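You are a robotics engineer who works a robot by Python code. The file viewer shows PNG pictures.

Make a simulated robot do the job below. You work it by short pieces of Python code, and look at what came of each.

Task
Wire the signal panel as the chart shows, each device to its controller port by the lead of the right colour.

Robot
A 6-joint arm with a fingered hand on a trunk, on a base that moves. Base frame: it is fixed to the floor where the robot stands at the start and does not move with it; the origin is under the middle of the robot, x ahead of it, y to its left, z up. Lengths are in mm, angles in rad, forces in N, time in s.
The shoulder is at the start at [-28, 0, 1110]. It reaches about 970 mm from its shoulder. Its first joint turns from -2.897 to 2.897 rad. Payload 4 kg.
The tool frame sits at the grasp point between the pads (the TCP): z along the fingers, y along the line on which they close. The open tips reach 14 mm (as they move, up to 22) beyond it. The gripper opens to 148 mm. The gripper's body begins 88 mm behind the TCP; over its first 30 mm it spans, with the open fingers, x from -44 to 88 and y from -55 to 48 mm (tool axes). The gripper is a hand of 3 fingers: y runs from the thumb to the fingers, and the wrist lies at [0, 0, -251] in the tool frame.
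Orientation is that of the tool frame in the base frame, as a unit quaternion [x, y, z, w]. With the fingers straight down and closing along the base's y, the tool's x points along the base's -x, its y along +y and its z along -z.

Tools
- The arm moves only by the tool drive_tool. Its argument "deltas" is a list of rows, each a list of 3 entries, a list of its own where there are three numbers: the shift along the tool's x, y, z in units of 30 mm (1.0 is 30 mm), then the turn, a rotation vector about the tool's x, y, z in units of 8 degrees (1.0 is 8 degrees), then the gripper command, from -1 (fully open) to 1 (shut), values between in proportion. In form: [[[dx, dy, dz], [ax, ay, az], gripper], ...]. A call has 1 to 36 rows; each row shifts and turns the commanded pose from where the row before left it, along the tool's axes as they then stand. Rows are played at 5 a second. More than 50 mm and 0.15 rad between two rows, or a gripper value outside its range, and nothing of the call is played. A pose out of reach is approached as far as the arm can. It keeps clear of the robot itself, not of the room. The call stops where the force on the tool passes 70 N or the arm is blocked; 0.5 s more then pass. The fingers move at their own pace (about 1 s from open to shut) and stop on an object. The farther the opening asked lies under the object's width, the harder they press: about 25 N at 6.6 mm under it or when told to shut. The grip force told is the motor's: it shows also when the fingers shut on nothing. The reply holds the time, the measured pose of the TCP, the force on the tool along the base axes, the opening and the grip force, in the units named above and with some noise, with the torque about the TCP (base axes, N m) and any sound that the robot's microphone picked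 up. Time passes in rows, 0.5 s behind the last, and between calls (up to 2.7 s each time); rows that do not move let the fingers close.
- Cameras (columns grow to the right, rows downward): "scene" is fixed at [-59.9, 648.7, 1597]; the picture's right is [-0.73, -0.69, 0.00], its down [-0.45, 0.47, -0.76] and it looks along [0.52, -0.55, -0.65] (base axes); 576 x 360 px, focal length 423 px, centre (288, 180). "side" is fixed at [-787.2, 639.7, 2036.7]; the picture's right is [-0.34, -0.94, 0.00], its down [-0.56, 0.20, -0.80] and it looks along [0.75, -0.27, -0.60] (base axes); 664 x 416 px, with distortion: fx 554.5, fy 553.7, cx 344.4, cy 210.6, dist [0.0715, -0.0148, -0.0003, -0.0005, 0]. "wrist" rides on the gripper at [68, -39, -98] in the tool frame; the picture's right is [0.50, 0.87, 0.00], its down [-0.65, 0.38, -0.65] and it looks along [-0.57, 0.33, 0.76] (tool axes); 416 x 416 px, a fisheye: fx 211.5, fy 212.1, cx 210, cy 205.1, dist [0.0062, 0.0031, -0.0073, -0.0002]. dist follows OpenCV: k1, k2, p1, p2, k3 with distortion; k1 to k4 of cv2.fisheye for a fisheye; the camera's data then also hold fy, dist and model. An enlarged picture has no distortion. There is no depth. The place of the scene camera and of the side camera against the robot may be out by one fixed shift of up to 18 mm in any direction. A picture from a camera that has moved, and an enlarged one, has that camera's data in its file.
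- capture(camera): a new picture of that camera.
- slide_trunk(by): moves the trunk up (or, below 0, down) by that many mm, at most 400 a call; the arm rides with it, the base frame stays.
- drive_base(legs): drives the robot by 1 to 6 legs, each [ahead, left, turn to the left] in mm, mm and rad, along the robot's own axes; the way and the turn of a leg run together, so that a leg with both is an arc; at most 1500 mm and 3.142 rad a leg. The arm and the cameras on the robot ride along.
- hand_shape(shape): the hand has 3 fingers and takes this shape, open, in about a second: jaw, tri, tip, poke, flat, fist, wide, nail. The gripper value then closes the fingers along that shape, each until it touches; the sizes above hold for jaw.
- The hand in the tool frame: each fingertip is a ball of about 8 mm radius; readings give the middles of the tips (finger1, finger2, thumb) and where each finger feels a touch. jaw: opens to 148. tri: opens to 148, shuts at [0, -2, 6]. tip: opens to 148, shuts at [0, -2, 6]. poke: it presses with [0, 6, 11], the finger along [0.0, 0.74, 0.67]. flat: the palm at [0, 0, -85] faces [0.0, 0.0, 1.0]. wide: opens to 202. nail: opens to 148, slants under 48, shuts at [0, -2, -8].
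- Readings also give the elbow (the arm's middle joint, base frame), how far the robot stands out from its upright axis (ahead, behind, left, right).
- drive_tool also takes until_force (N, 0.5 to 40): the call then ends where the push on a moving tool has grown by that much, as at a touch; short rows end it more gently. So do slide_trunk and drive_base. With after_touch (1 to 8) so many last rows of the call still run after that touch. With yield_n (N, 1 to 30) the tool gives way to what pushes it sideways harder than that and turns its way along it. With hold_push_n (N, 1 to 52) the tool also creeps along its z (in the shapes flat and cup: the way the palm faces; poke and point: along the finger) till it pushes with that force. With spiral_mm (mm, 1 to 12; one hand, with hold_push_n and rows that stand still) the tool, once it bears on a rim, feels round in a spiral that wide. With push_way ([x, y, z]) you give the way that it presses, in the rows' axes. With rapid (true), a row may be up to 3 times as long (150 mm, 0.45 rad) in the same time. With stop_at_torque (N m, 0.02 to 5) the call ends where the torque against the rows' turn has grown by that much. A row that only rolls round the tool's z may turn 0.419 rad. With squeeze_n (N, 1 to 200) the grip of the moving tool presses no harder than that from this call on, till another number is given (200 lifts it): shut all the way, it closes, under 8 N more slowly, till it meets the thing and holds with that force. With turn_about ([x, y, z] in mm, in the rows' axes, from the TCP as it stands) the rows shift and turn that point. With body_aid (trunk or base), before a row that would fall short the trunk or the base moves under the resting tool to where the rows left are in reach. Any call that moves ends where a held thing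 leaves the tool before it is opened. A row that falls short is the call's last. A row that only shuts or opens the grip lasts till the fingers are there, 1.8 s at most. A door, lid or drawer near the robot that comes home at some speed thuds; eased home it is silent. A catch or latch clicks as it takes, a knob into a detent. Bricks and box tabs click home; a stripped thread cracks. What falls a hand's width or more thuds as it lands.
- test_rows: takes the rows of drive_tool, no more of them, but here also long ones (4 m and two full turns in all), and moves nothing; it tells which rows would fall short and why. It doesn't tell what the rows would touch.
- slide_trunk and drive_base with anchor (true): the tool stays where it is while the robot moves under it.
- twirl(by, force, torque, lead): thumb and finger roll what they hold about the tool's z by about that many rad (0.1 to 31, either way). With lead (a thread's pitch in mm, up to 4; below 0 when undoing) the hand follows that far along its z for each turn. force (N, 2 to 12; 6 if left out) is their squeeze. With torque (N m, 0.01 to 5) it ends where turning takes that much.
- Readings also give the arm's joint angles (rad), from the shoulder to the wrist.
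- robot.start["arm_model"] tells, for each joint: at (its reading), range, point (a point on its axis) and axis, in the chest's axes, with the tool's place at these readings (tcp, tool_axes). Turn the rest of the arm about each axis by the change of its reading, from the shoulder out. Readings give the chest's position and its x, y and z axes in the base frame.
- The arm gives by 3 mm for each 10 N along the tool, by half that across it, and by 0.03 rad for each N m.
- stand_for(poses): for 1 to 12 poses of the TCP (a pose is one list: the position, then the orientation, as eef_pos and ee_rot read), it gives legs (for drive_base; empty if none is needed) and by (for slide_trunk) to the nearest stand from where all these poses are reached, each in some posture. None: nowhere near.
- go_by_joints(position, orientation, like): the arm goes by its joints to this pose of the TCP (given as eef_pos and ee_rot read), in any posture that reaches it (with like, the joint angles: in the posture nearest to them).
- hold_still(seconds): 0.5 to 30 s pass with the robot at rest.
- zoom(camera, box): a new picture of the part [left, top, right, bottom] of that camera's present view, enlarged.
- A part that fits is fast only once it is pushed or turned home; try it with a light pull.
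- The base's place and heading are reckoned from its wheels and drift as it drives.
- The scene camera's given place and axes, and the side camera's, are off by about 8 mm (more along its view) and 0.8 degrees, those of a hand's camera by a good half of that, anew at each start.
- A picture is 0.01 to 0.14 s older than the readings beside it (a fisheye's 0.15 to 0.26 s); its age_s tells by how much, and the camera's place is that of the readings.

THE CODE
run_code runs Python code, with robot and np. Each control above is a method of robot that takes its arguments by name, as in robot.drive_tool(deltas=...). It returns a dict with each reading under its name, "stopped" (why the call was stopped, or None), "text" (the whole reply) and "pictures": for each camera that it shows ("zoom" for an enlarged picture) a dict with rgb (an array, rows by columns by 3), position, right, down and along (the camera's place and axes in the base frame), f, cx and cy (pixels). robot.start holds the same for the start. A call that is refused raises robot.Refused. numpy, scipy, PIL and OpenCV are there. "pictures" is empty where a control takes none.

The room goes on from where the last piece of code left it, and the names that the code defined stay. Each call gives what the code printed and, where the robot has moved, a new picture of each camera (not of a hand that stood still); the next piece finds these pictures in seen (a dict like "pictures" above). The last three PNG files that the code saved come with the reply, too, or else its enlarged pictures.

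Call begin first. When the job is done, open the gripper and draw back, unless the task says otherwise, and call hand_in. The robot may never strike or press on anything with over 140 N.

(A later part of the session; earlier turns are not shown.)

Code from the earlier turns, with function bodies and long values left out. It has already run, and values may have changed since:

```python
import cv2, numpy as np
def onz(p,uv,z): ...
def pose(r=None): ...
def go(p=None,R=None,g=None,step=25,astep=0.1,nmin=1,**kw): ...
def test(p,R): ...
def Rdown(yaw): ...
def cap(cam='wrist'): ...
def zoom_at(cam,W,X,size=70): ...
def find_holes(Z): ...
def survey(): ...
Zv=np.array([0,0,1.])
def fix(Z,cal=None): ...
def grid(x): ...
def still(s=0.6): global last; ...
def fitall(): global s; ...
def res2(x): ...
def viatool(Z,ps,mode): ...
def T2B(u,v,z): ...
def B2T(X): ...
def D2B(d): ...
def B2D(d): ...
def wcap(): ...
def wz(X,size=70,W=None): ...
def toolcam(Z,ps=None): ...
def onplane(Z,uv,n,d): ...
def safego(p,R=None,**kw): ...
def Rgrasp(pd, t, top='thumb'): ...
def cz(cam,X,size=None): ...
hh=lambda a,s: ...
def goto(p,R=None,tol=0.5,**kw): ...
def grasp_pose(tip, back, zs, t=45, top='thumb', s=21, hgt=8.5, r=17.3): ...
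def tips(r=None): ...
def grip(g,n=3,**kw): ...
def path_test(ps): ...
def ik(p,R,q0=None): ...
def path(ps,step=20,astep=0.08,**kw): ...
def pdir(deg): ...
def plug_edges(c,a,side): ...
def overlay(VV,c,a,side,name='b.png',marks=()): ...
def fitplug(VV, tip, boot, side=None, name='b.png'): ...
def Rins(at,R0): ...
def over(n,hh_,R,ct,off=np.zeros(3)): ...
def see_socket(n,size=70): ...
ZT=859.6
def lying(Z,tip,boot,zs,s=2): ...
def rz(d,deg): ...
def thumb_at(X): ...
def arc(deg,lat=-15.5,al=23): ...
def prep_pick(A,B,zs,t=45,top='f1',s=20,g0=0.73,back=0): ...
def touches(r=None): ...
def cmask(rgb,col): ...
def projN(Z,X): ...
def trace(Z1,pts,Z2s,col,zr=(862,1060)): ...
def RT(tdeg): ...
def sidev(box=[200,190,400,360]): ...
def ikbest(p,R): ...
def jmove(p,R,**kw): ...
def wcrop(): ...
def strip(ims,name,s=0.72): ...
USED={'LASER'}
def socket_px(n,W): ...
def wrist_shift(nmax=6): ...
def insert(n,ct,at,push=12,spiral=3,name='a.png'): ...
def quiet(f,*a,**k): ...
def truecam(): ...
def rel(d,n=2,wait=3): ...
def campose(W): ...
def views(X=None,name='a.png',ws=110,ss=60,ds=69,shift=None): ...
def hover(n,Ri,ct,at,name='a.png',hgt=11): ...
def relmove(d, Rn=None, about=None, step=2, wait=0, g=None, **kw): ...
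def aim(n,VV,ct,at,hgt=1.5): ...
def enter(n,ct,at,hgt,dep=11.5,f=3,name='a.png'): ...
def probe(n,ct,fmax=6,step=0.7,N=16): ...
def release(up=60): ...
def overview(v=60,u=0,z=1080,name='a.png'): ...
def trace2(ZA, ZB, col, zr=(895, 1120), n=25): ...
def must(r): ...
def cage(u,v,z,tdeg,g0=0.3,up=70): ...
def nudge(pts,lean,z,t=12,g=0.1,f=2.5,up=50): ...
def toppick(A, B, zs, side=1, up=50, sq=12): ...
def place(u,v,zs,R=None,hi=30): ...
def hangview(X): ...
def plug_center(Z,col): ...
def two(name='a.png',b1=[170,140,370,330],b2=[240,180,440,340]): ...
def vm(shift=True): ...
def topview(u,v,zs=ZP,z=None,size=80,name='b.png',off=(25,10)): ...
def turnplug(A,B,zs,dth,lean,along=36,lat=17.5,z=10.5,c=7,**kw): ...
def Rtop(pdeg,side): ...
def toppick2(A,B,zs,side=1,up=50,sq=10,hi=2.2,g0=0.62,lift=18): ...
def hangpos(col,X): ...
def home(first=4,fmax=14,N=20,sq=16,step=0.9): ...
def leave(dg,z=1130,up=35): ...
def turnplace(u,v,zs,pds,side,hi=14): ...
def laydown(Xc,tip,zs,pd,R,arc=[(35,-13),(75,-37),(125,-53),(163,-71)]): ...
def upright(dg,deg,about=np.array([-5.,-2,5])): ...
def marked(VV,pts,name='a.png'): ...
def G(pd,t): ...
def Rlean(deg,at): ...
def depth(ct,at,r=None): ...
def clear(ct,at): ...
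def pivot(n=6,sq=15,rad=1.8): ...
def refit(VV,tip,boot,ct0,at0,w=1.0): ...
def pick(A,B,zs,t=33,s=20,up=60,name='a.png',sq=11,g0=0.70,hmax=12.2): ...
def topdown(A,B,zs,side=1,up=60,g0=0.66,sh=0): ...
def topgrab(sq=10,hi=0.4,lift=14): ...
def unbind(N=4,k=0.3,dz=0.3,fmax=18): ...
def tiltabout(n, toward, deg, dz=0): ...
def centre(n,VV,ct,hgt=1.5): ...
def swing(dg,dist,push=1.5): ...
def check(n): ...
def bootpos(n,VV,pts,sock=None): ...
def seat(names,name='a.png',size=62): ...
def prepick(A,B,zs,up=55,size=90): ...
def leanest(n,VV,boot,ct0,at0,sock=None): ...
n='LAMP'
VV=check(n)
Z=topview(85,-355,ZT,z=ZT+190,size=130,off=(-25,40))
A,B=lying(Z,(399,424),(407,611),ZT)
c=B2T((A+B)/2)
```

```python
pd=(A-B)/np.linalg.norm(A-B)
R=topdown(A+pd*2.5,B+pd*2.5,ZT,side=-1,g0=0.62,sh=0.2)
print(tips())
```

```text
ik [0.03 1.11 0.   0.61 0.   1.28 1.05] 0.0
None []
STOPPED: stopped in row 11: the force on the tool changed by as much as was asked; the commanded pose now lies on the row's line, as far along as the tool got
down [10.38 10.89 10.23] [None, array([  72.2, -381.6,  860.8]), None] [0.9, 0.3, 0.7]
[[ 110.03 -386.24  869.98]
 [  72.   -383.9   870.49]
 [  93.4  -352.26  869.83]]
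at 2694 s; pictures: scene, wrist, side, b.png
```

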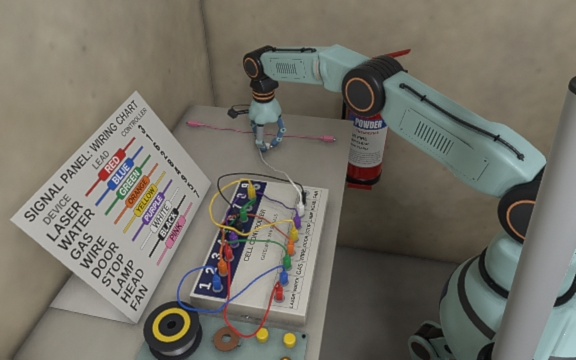

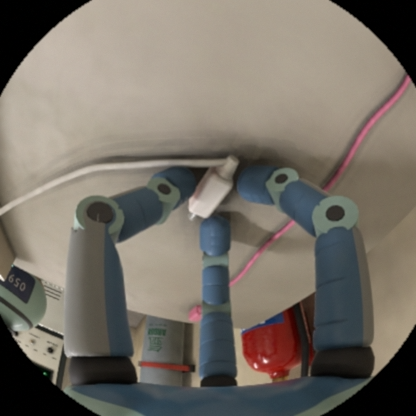

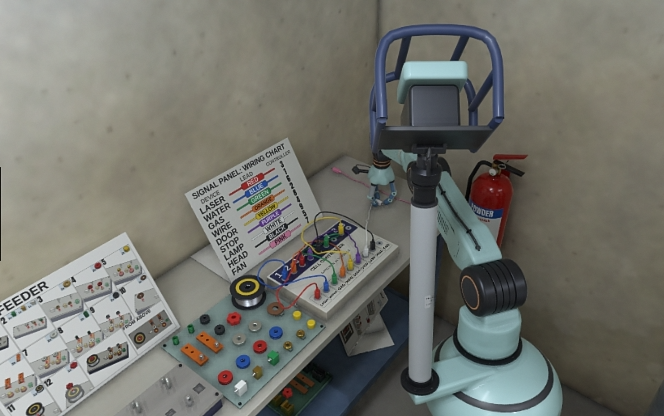

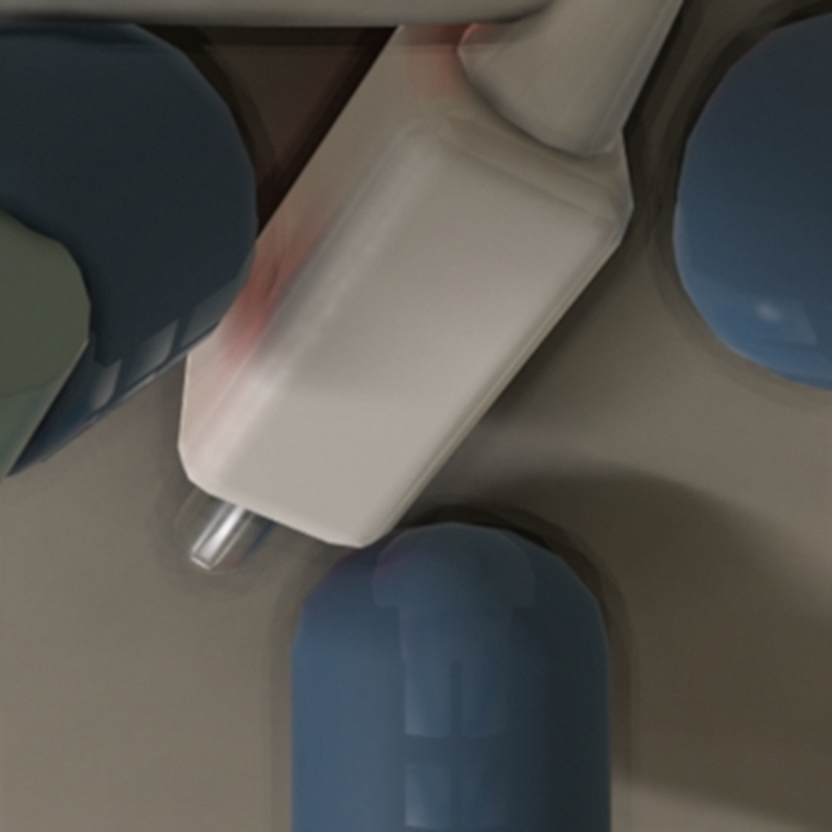

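```python
topgrab(sq=9,hi=0.2,lift=12)
turnplace(80,-378,ZT,[195,220,245],-1,hi=12)
TOP='thumb'
A=T2B(80,-378,ZT+6.8)+pdir(245)*25; B=A-pdir(245)*50
relmove(Zv*30,step=8)
Z=prepick(A,B,ZT,up=65,size=110)
```

```text
6.0 [[11.1, 6.8, 4.2], [-11.5, 8.9, 4.8], [1.3, -16.6, 6.3]] [[9.9, 1.0, 3.9], [-8.3, 4.0, 4.6], [0.1, -12.5, 6.0]]
5.9 [[12.4, 7.6, 3.9], [-11.5, 8.9, 4.8], [1.3, -16.6, 6.3]] [[11.0, 1.3, 5.3], [-8.0, 4.3, 5.0], [0.9, -11.7, 6.1]]
6.4 [[10.2, 1.2, 5.2], [-9.2, 3.2, 5.6], [0.6, -10.6, 5.9]]
STOPPED: stopped in row 8: the force on the tool changed by as much as was asked; the commanded pose now lies on the row's line, as far along as the tool got
[9.82 9.73 9.36]
marks [array([234., 316.]), array([524., 568.])]
at 2715 s; pictures: scene, wrist, side, b.png
```

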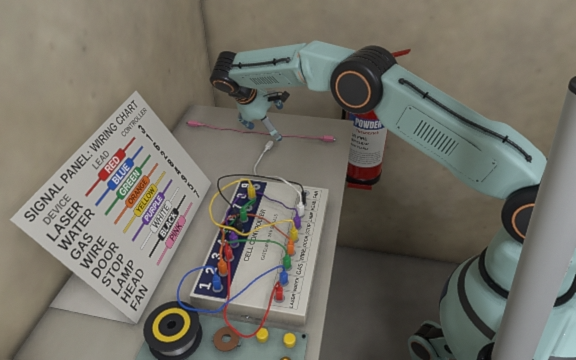

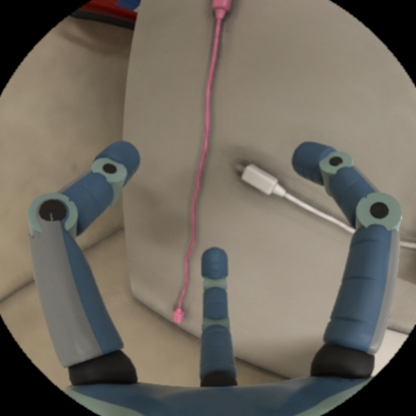

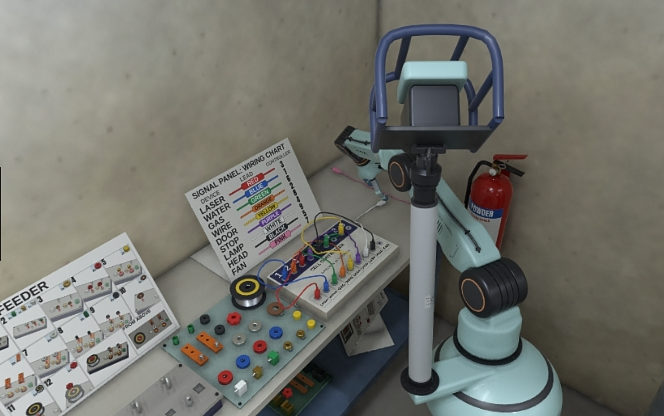

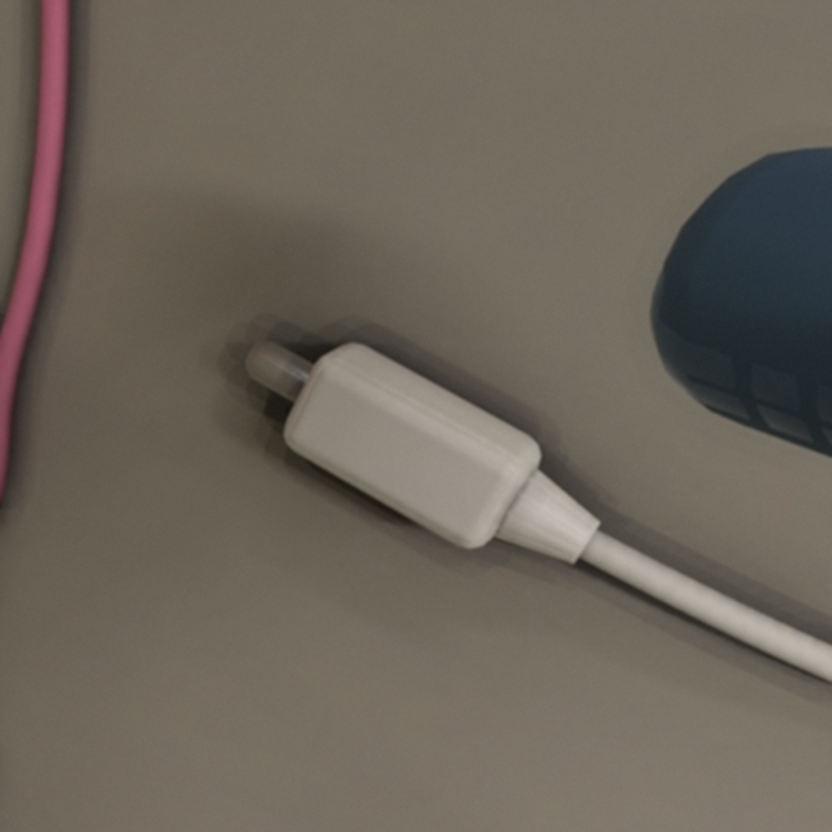

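```python
A,B=lying(Z,(248,356),(587,541),ZT)
pick(A,B,ZT,t=33,s=20.7,sq=11,up=50,name='b.png')
```

```text
tip [  74.1  -397.58  866.4 ] boot [  84.64 -349.23  866.4 ] len 49.5 dir -102.3
ik [-0.16  0.95  0.    1.06 -0.72  1.   -1.36] 0.0
STOPPED: stopped in row 10: the force on the tool changed by as much as was asked; the commanded pose now lies on the row's line, as far along as the tool got
down [11.04 10.84 25.72] [None, array([  94.5, -372.6,  860.5]), None] [-0.6, 0.1, 1.0]
pinch 4.1 [np.float64(11.6), np.float64(11.4), np.float64(14.4)]
held 10.7 [[11.9, 6.9, 5.8], [-11.9, 5.9, 5.2], [0.5, -6.5, 2.3]] [[6.9, 5.7, 6.6], [-6.4, 6.5, 5.7], [-0.7, -4.9, 9.9]]
at 2728 s; pictures: scene, wrist, side, b.png
```

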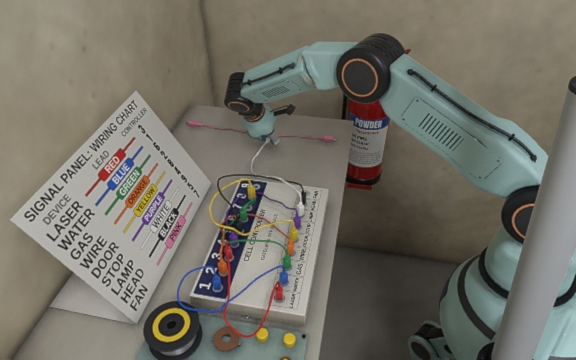

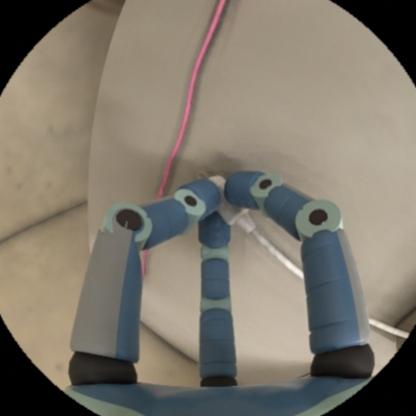

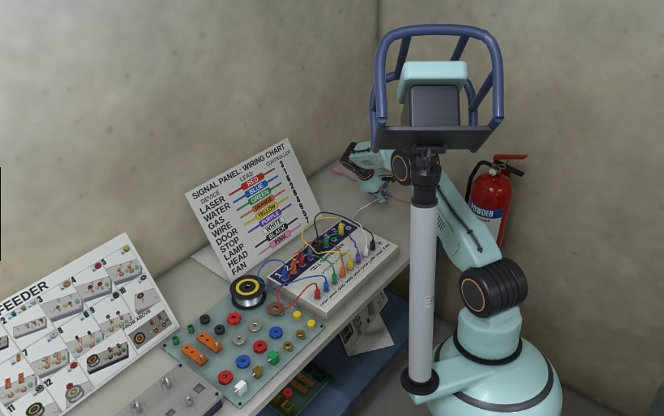

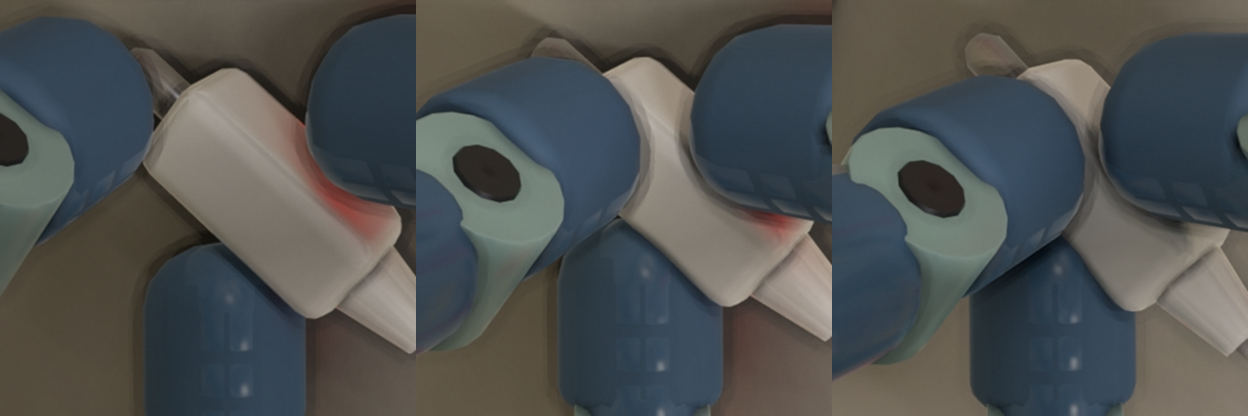

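```python
ps=[(T2B(72,-355,935),G(-105,26)),(T2B(62,-300,995),G(-112,12)),(T2B(55,-225,1010),G(-122,0))]
print(path_test(ps))
r=must(path(ps,step=7,astep=0.05,until_force=4)); print(r['grasp_force'],r.get('touch'),r.get('heard'),r['wrist_force'])
two('b.png',b1=[170,100,370,290],b2=[260,150,440,320])
VV=vm()
```

```text
every row is in reach
fingertips at the last pose, as now bent (base frame): [[560.0, 93.0, 1005.0], [584.0, 92.0, 1005.0], [572.0, 79.0, 1007.0]]
10.3 [[7.1, 6.3, 6.3], [-6.5, 5.8, 5.7], [-0.3, -2.9, 9.3]] None [-0.4, -0.1, 0.4]
wrist shift [ 0.77 -3.23 -0.83] ['9'] res 0.01
marks [[[317, 205], [131, 516]], [[905, 422], [841, 100]], [[1493, 394], [1510, 144]]]
at 2737 s; pictures: scene, wrist, side, b.png, a.png
```

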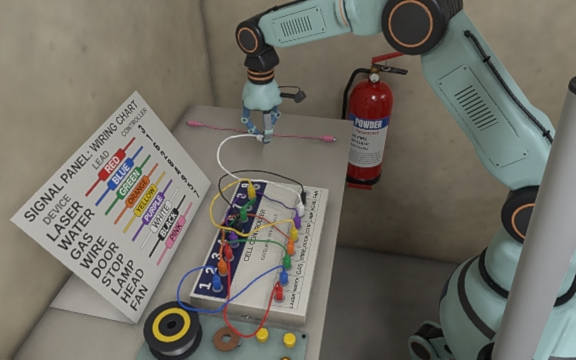

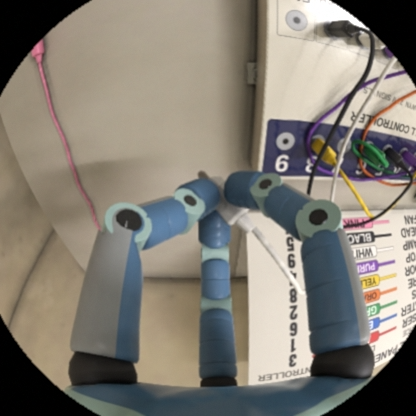

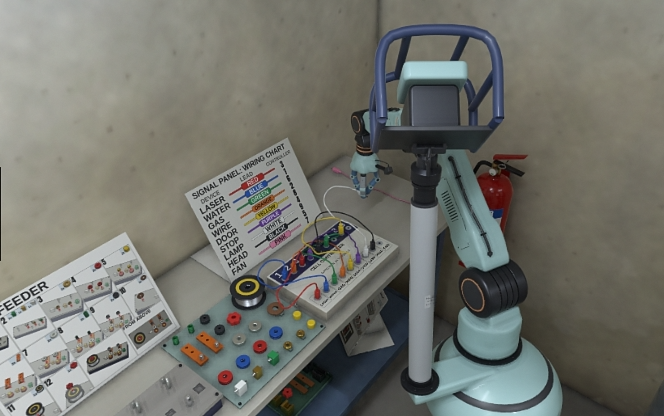

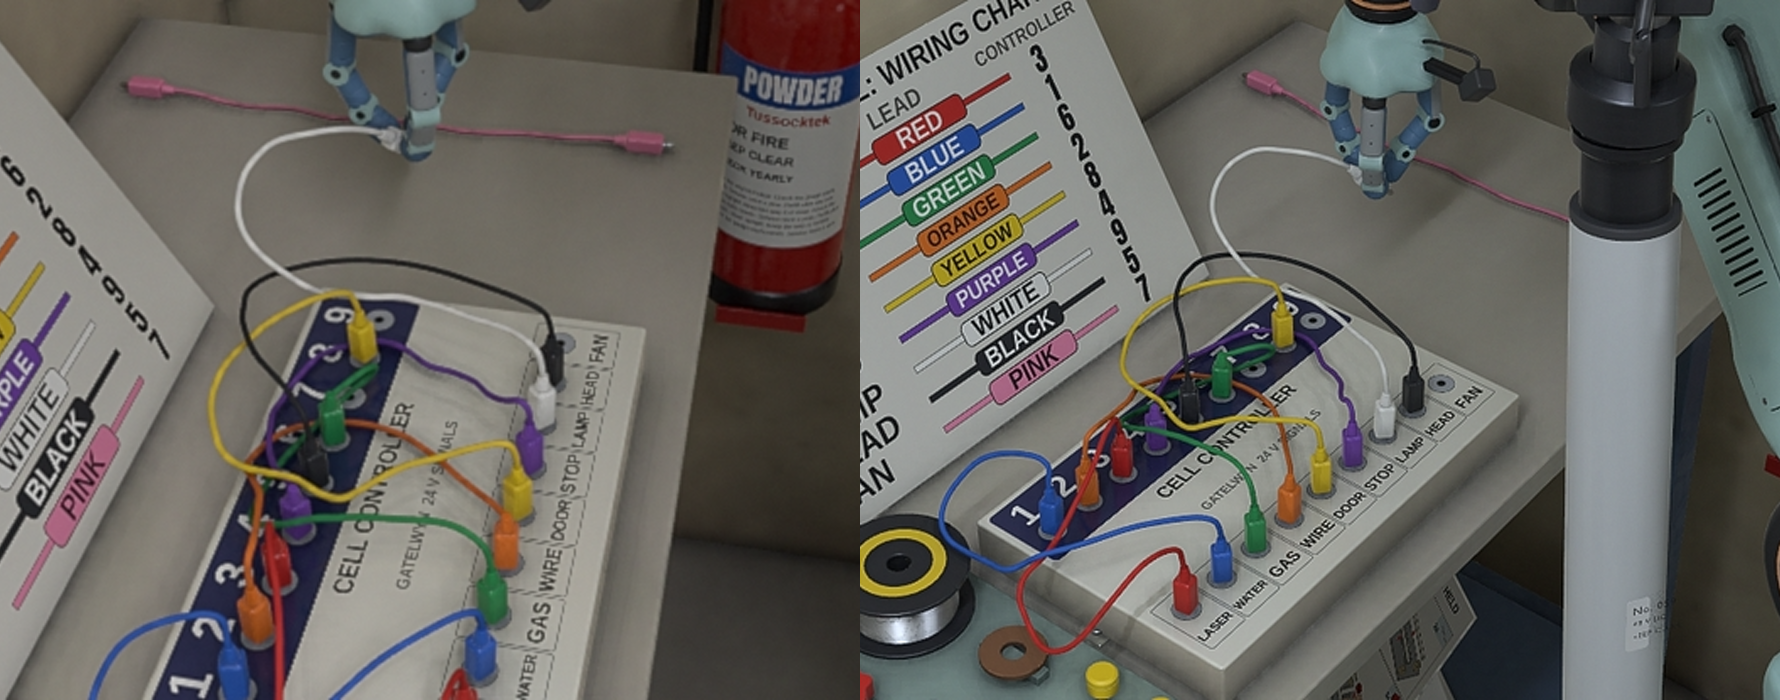

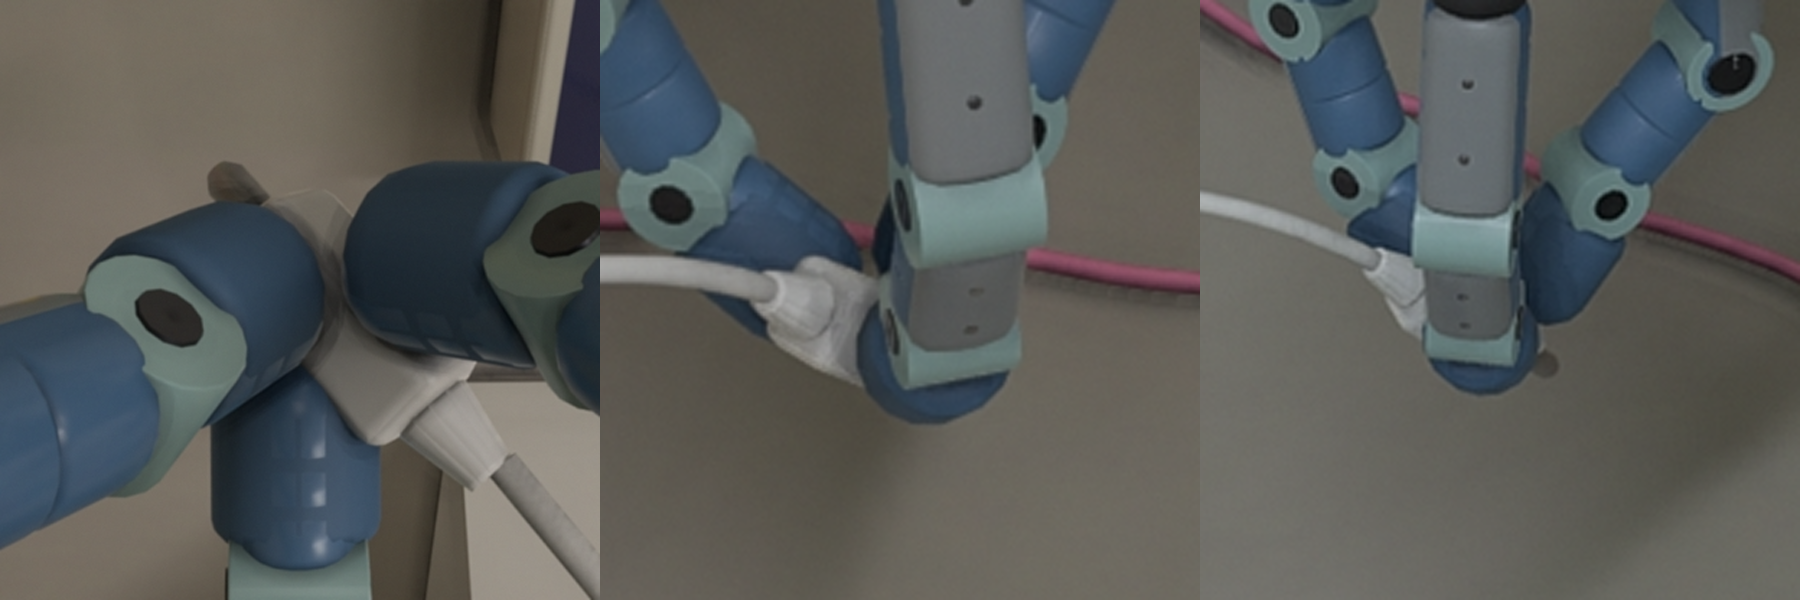

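```python
ct,at=fitplug(VV,[(225,179),(1546,363)],[(488,470),(773,288),(1375,262)],name=None); clear(ct,at)
n='9'; dg=-132; Ri=G(dg,-26); print(B2D(Ri@at))
ps=[(over(n,35,Ri,ct,D2B([-10,-35,0])),Ri),(over(n,18,Ri,ct,D2B([-3,-6,0])),Ri)]
print(path_test(ps))
r=must(path(ps,step=5,astep=0.05,until_force=3)); print(r['grasp_force'],r.get('touch'))
VV=hover(n,Ri,ct,at,hgt=8)
```

```text
tip(tool) [  0.14 -10.34  27.32] axis(tool) [ 0.01 -0.74  0.67] alpha 48.0 | tip(table) [  50.01 -238.37  982.98] axis [-0.4  -0.62 -0.67] res 1.01
top ball height 11.2 joint -1.1
[-0.26 -0.27 -0.93]
every row is in reach
fingertips at the last pose, as now bent (base frame): [[529.0, 153.0, 947.0], [552.0, 148.0, 946.0], [539.0, 138.0, 942.0]]
10.9 [[6.8, 4.5, 5.4], [-7.2, 4.2, 4.8], [-1.3, -1.6, 9.0]]
wrist shift [-0.15 -0.   -0.16] ['9'] res 0.0
grip 11.3 [[6.6, 3.5, 5.6], [-7.2, 4.4, 5.0], [-1.1, -1.9, 8.5]] tip-socket [-1.64 -0.41  9.07] axis [-0.26 -0.27 -0.93]
marks [[[232, 193], [470, 456]], [[920, 402], [794, 217]], [[1510, 386], [1418, 211]]]
at 2742 s; pictures: scene, wrist, side, a.png
```

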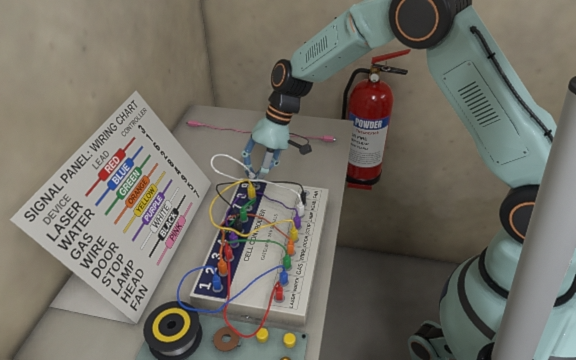

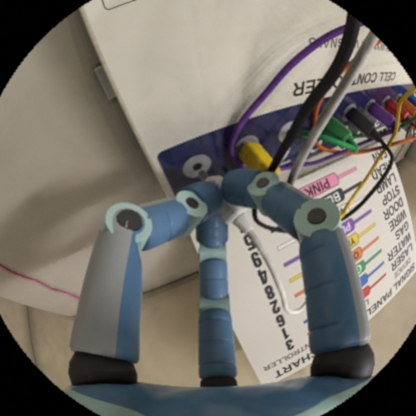

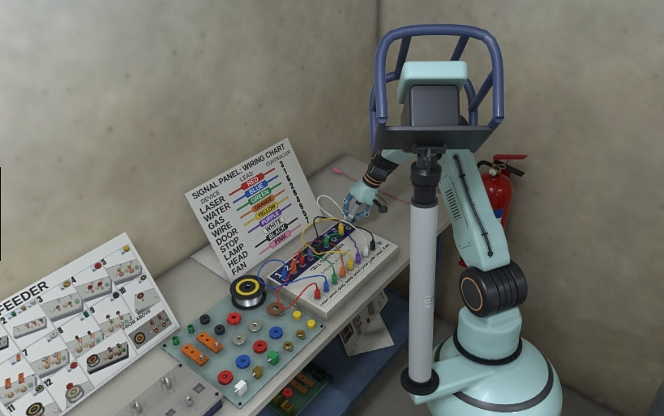

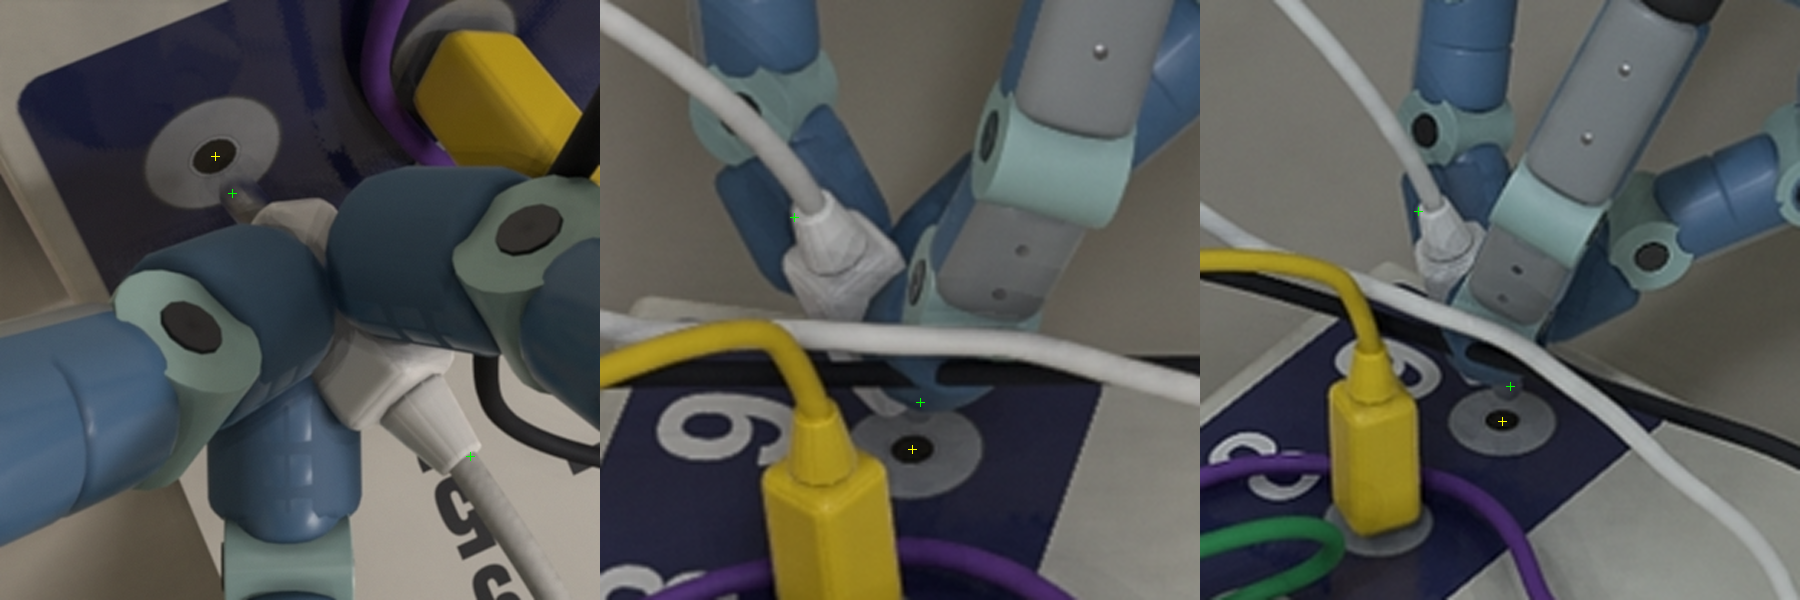

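```python
ct,at=fitplug(VV,[(234,192),(1508,386)],[(462,458),(812,207),(1433,208)],name=None)
hg=centre(n,VV,ct)
VV=enter(n,ct,at,hg,dep=6,f=2.5,name='b.png')
a=B2D(pose()[1]@at); tl=np.rad2deg(np.arccos(-a[2])); dd=np.rad2deg(np.arctan2(a[1],a[0])); print(tl,dd)
```

```text
tip(tool) [  0.05 -10.08  27.88] axis(tool) [-0.   -0.69  0.72] alpha 43.9 | tip(table) [  61.6  -152.96  908.07] axis [-0.2  -0.23 -0.95] res 0.22
wrist shift [ 1.2  -0.29  1.28] ['9'] res 0.01
tip-socket [-0.2  -0.62  4.46]
STOPPED: stopped in row 8: the force on the tool changed by as much as was asked; the commanded pose now lies on the row's line, as far along as the tool got
wrist shift [0. 0. 0.] [] res None
tip-socket [-0.96  0.88 -0.18] force [0.35 0.01 0.54] None None 10.9 [[6.8, 5.0, 5.5], [-5.8, 3.5, 5.4], [-0.5, -1.0, 7.9]]
17.981561797473958 -131.41695092425587
at 2747 s; pictures: scene, wrist, side, b.png
```

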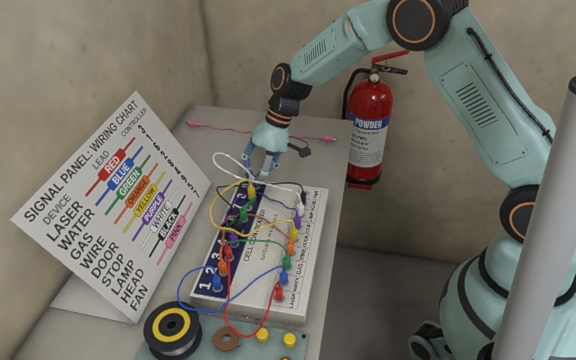

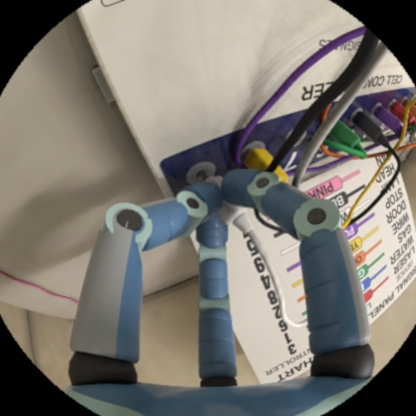

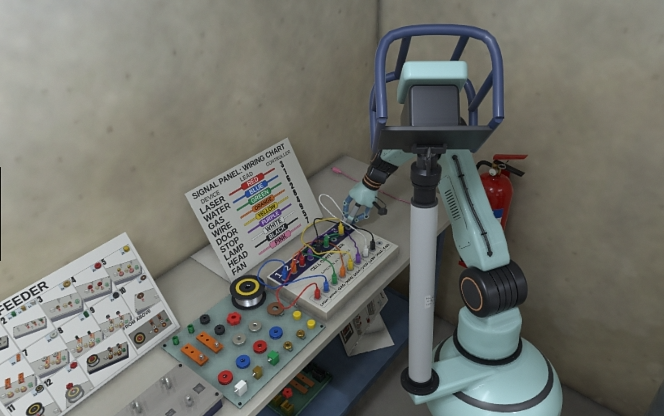

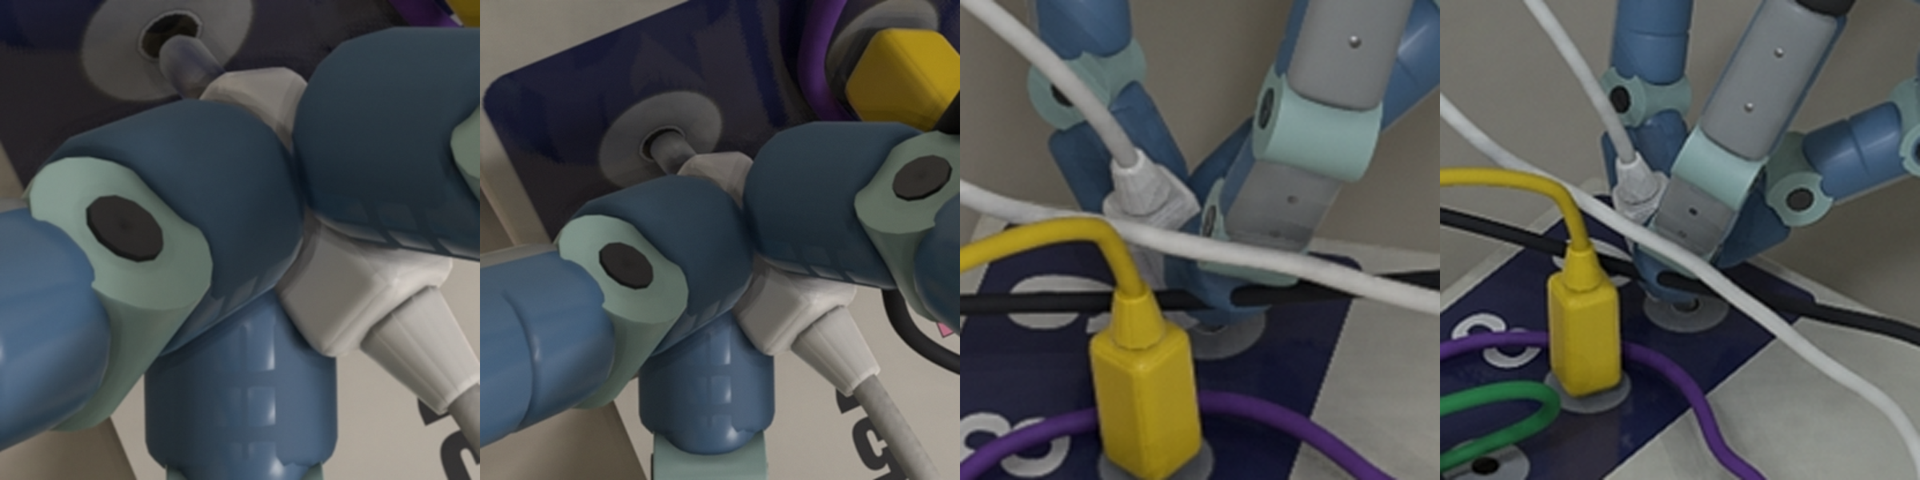

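```python
swing(-131,8.3)
VV=check(n)
```

```text
push [-0.06 -0.24  2.92]
0 [-0.6  0.2 -0.7] [1.31 0.28 2.75] None 10.4
1 [-1.8 -0.5 -2.1] [1.57 0.82 3.53] None 10.3
2 [-2.7 -1.8 -1.2] [1.58 1.09 2.68] None 11.0
3 [-3.2 -2.7  0. ] [1.25 0.94 2.44] None 11.0
4 [-4.  -4.7 -0.4] [1.48 1.17 2.18] None 11.4
5 [-4.6 -4.9 -0.6] [1.95 0.53 2.71] None 11.4
wrist shift [0. 0. 0.] [] res None
at 2752 s; pictures: scene, wrist, side, a.png
```

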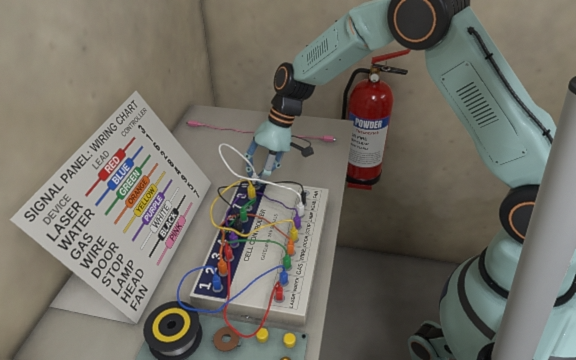

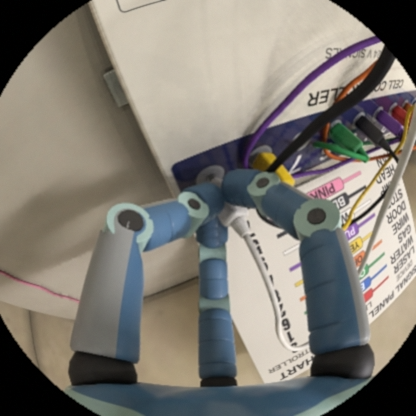

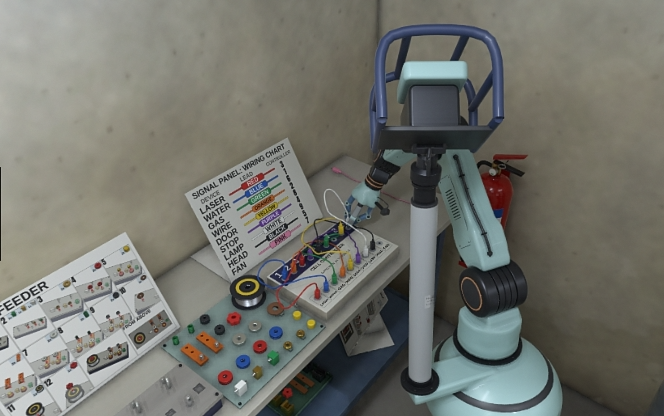

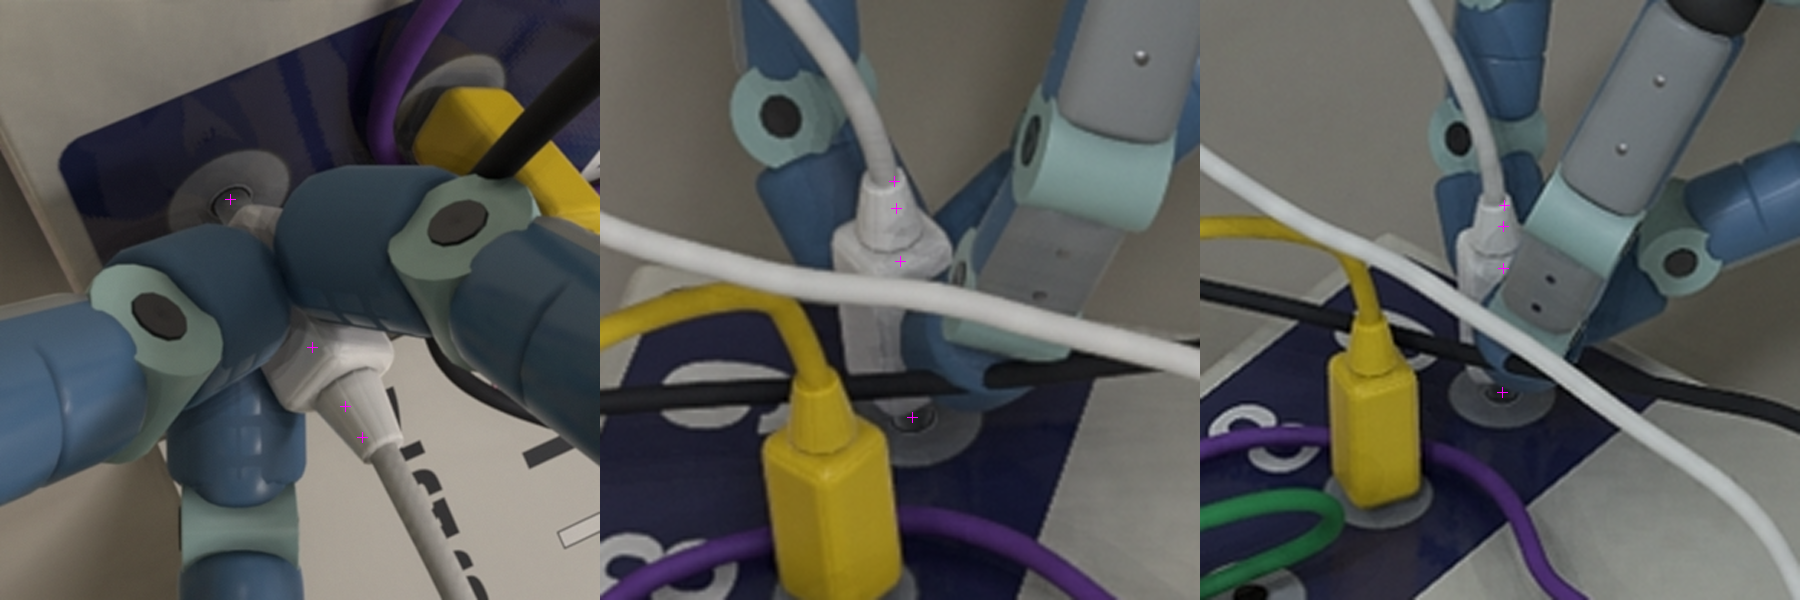

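```python
d=bootpos(n,VV,[(383,447),(883,177),(1494,201)],sock=(231,204))
if np.hypot(d[0],d[1])>1.5: r=relmove(D2B([-d[0]*0.35,-d[1]*0.35,-0.2]),wait=2)
hd=home(first=4,sq=15,fmax=14)
VV=check(n)
```

```text
boot-socket [ 0.9   1.84 46.62] tilt 2.4 toward 64.0 [0.52, 0.47, 0.05]
first -0.8 [0.1  0.78 5.87] None 14.8 [[6.8, 3.8, 4.7], [-7.5, 4.3, 4.5], [0.2, 2.2, 4.3]]
0 -1.1 [0.24 0.77 6.35] None 15.3 [[6.5, 4.6, 5.0], [-7.1, 3.9, 4.8], [-0.5, 1.9, 4.2]]
1 -1.5 [0.11 1.39 8.  ] None 14.7 [[6.8, 4.3, 4.7], [-6.9, 4.5, 5.1], [0.9, 2.3, 3.6]]
2 -2.0 [0.43 0.3  8.61] None 15.4 [[6.7, 4.1, 5.3], [-6.7, 3.6, 6.2], [0.6, 2.5, 4.0]]
3 -3.3 [0.37 0.05 9.62] None 14.9 [[6.3, 3.8, 4.6], [-7.1, 4.3, 5.0], [-0.7, 1.2, 4.7]]
4 -2.7 [-0.53  0.15 11.08] None 15.8 [[6.8, 3.2, 5.2], [-7.2, 4.3, 5.8], [0.1, 1.9, 4.0]]
5 -2.9 [-0.31 -0.16 11.15] None 15.3 [[7.3, 4.0, 5.2], [-7.6, 4.3, 4.6], [0.0, 2.5, 3.9]]
6 -5.5 [0.01 0.17 9.28] None 15.0 [[6.3, 4.0, 4.5], [-7.4, 4.7, 4.9], [0.6, 1.8, 3.9]]
7 -5.8 [0.26 0.29 9.24] snap 15.0 [[7.2, 4.4, 4.9], [-7.4, 4.1, 5.2], [0.2, 1.9, 3.9]]
wrist shift [0. 0. 0.] [] res None
at 2761 s; pictures: scene, wrist, side, a.png
```

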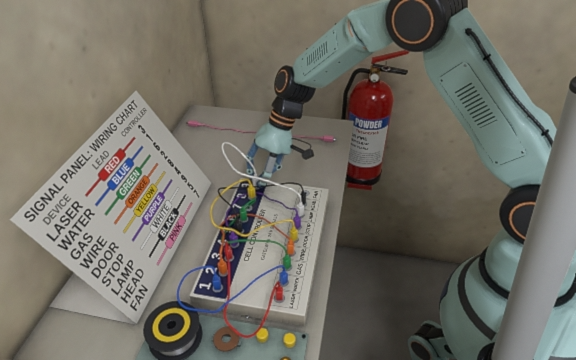

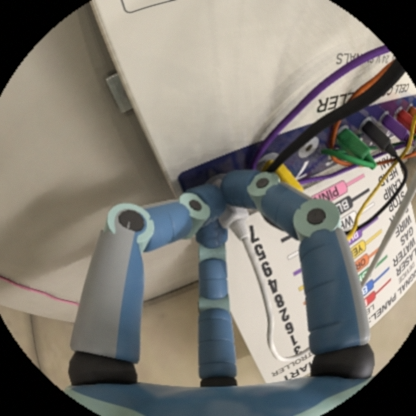

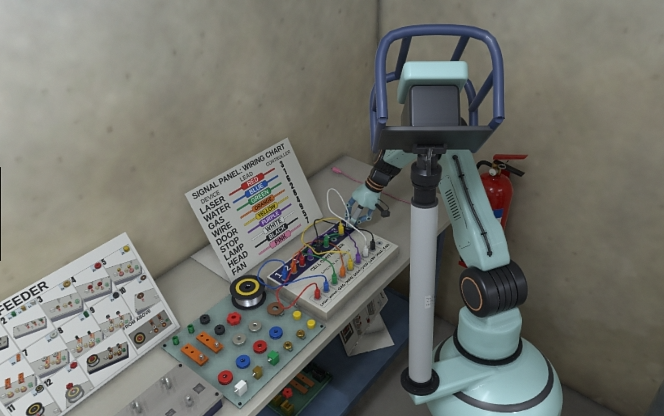

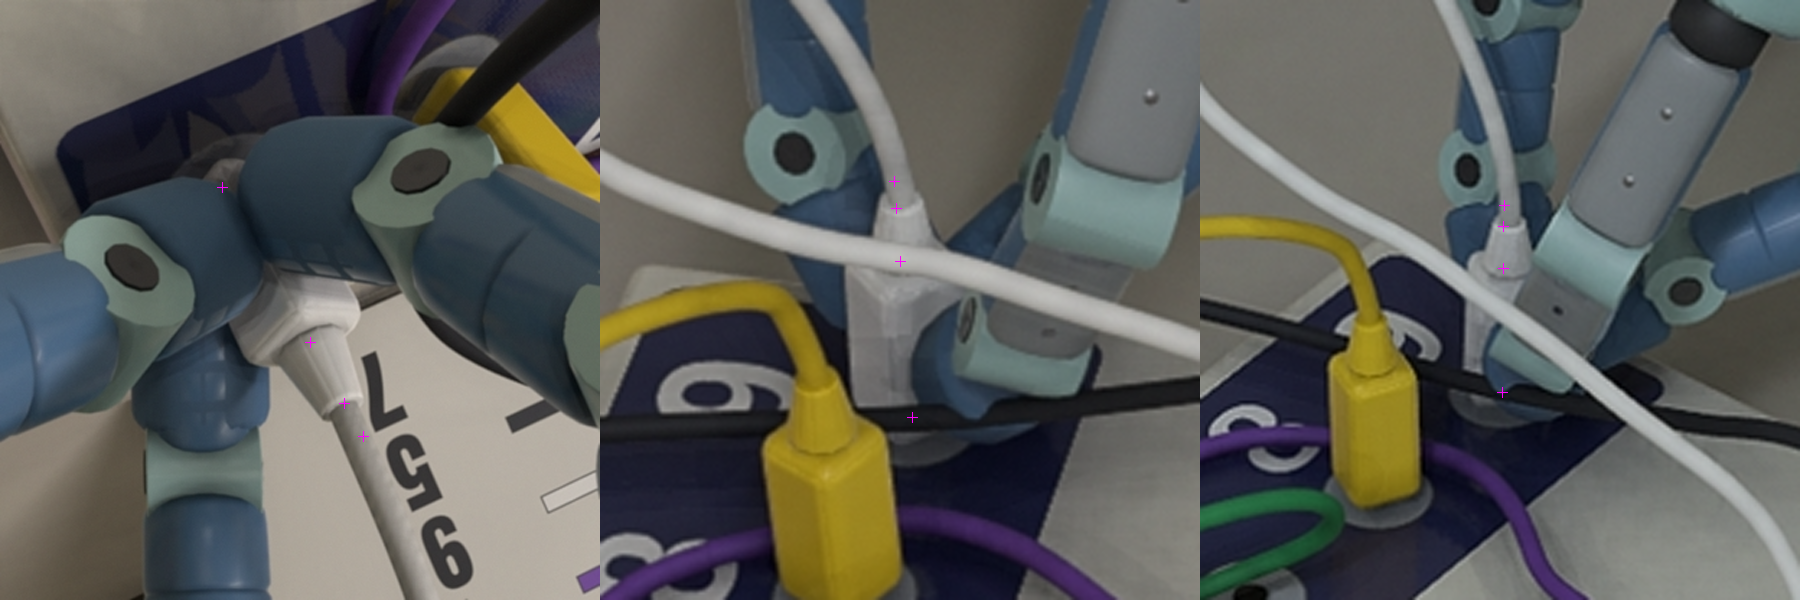

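```python
USED.add('9'); r=leave(-132,z=1150)
Z,D=overview(v=-90,u=20,z=1150)
seat(['9','LAMP','HEAD','STOP','8','7'],'b.png')
```

```text
eased [-0.34, 1.53, 2.77] None
0.0 [[15.8, 9.1, 6.3], [-15.8, 10.3, 5.9], [0.0, -17.9, 4.4]] [None, None, [1.4, -19.1, 14.3]] [0.3, 1.12, 2.99] None
[None, None, [0.1, -27.7, 15.5]] None
None None
None None
at 2779 s; pictures: scene, wrist, side, a.png, b.png
```

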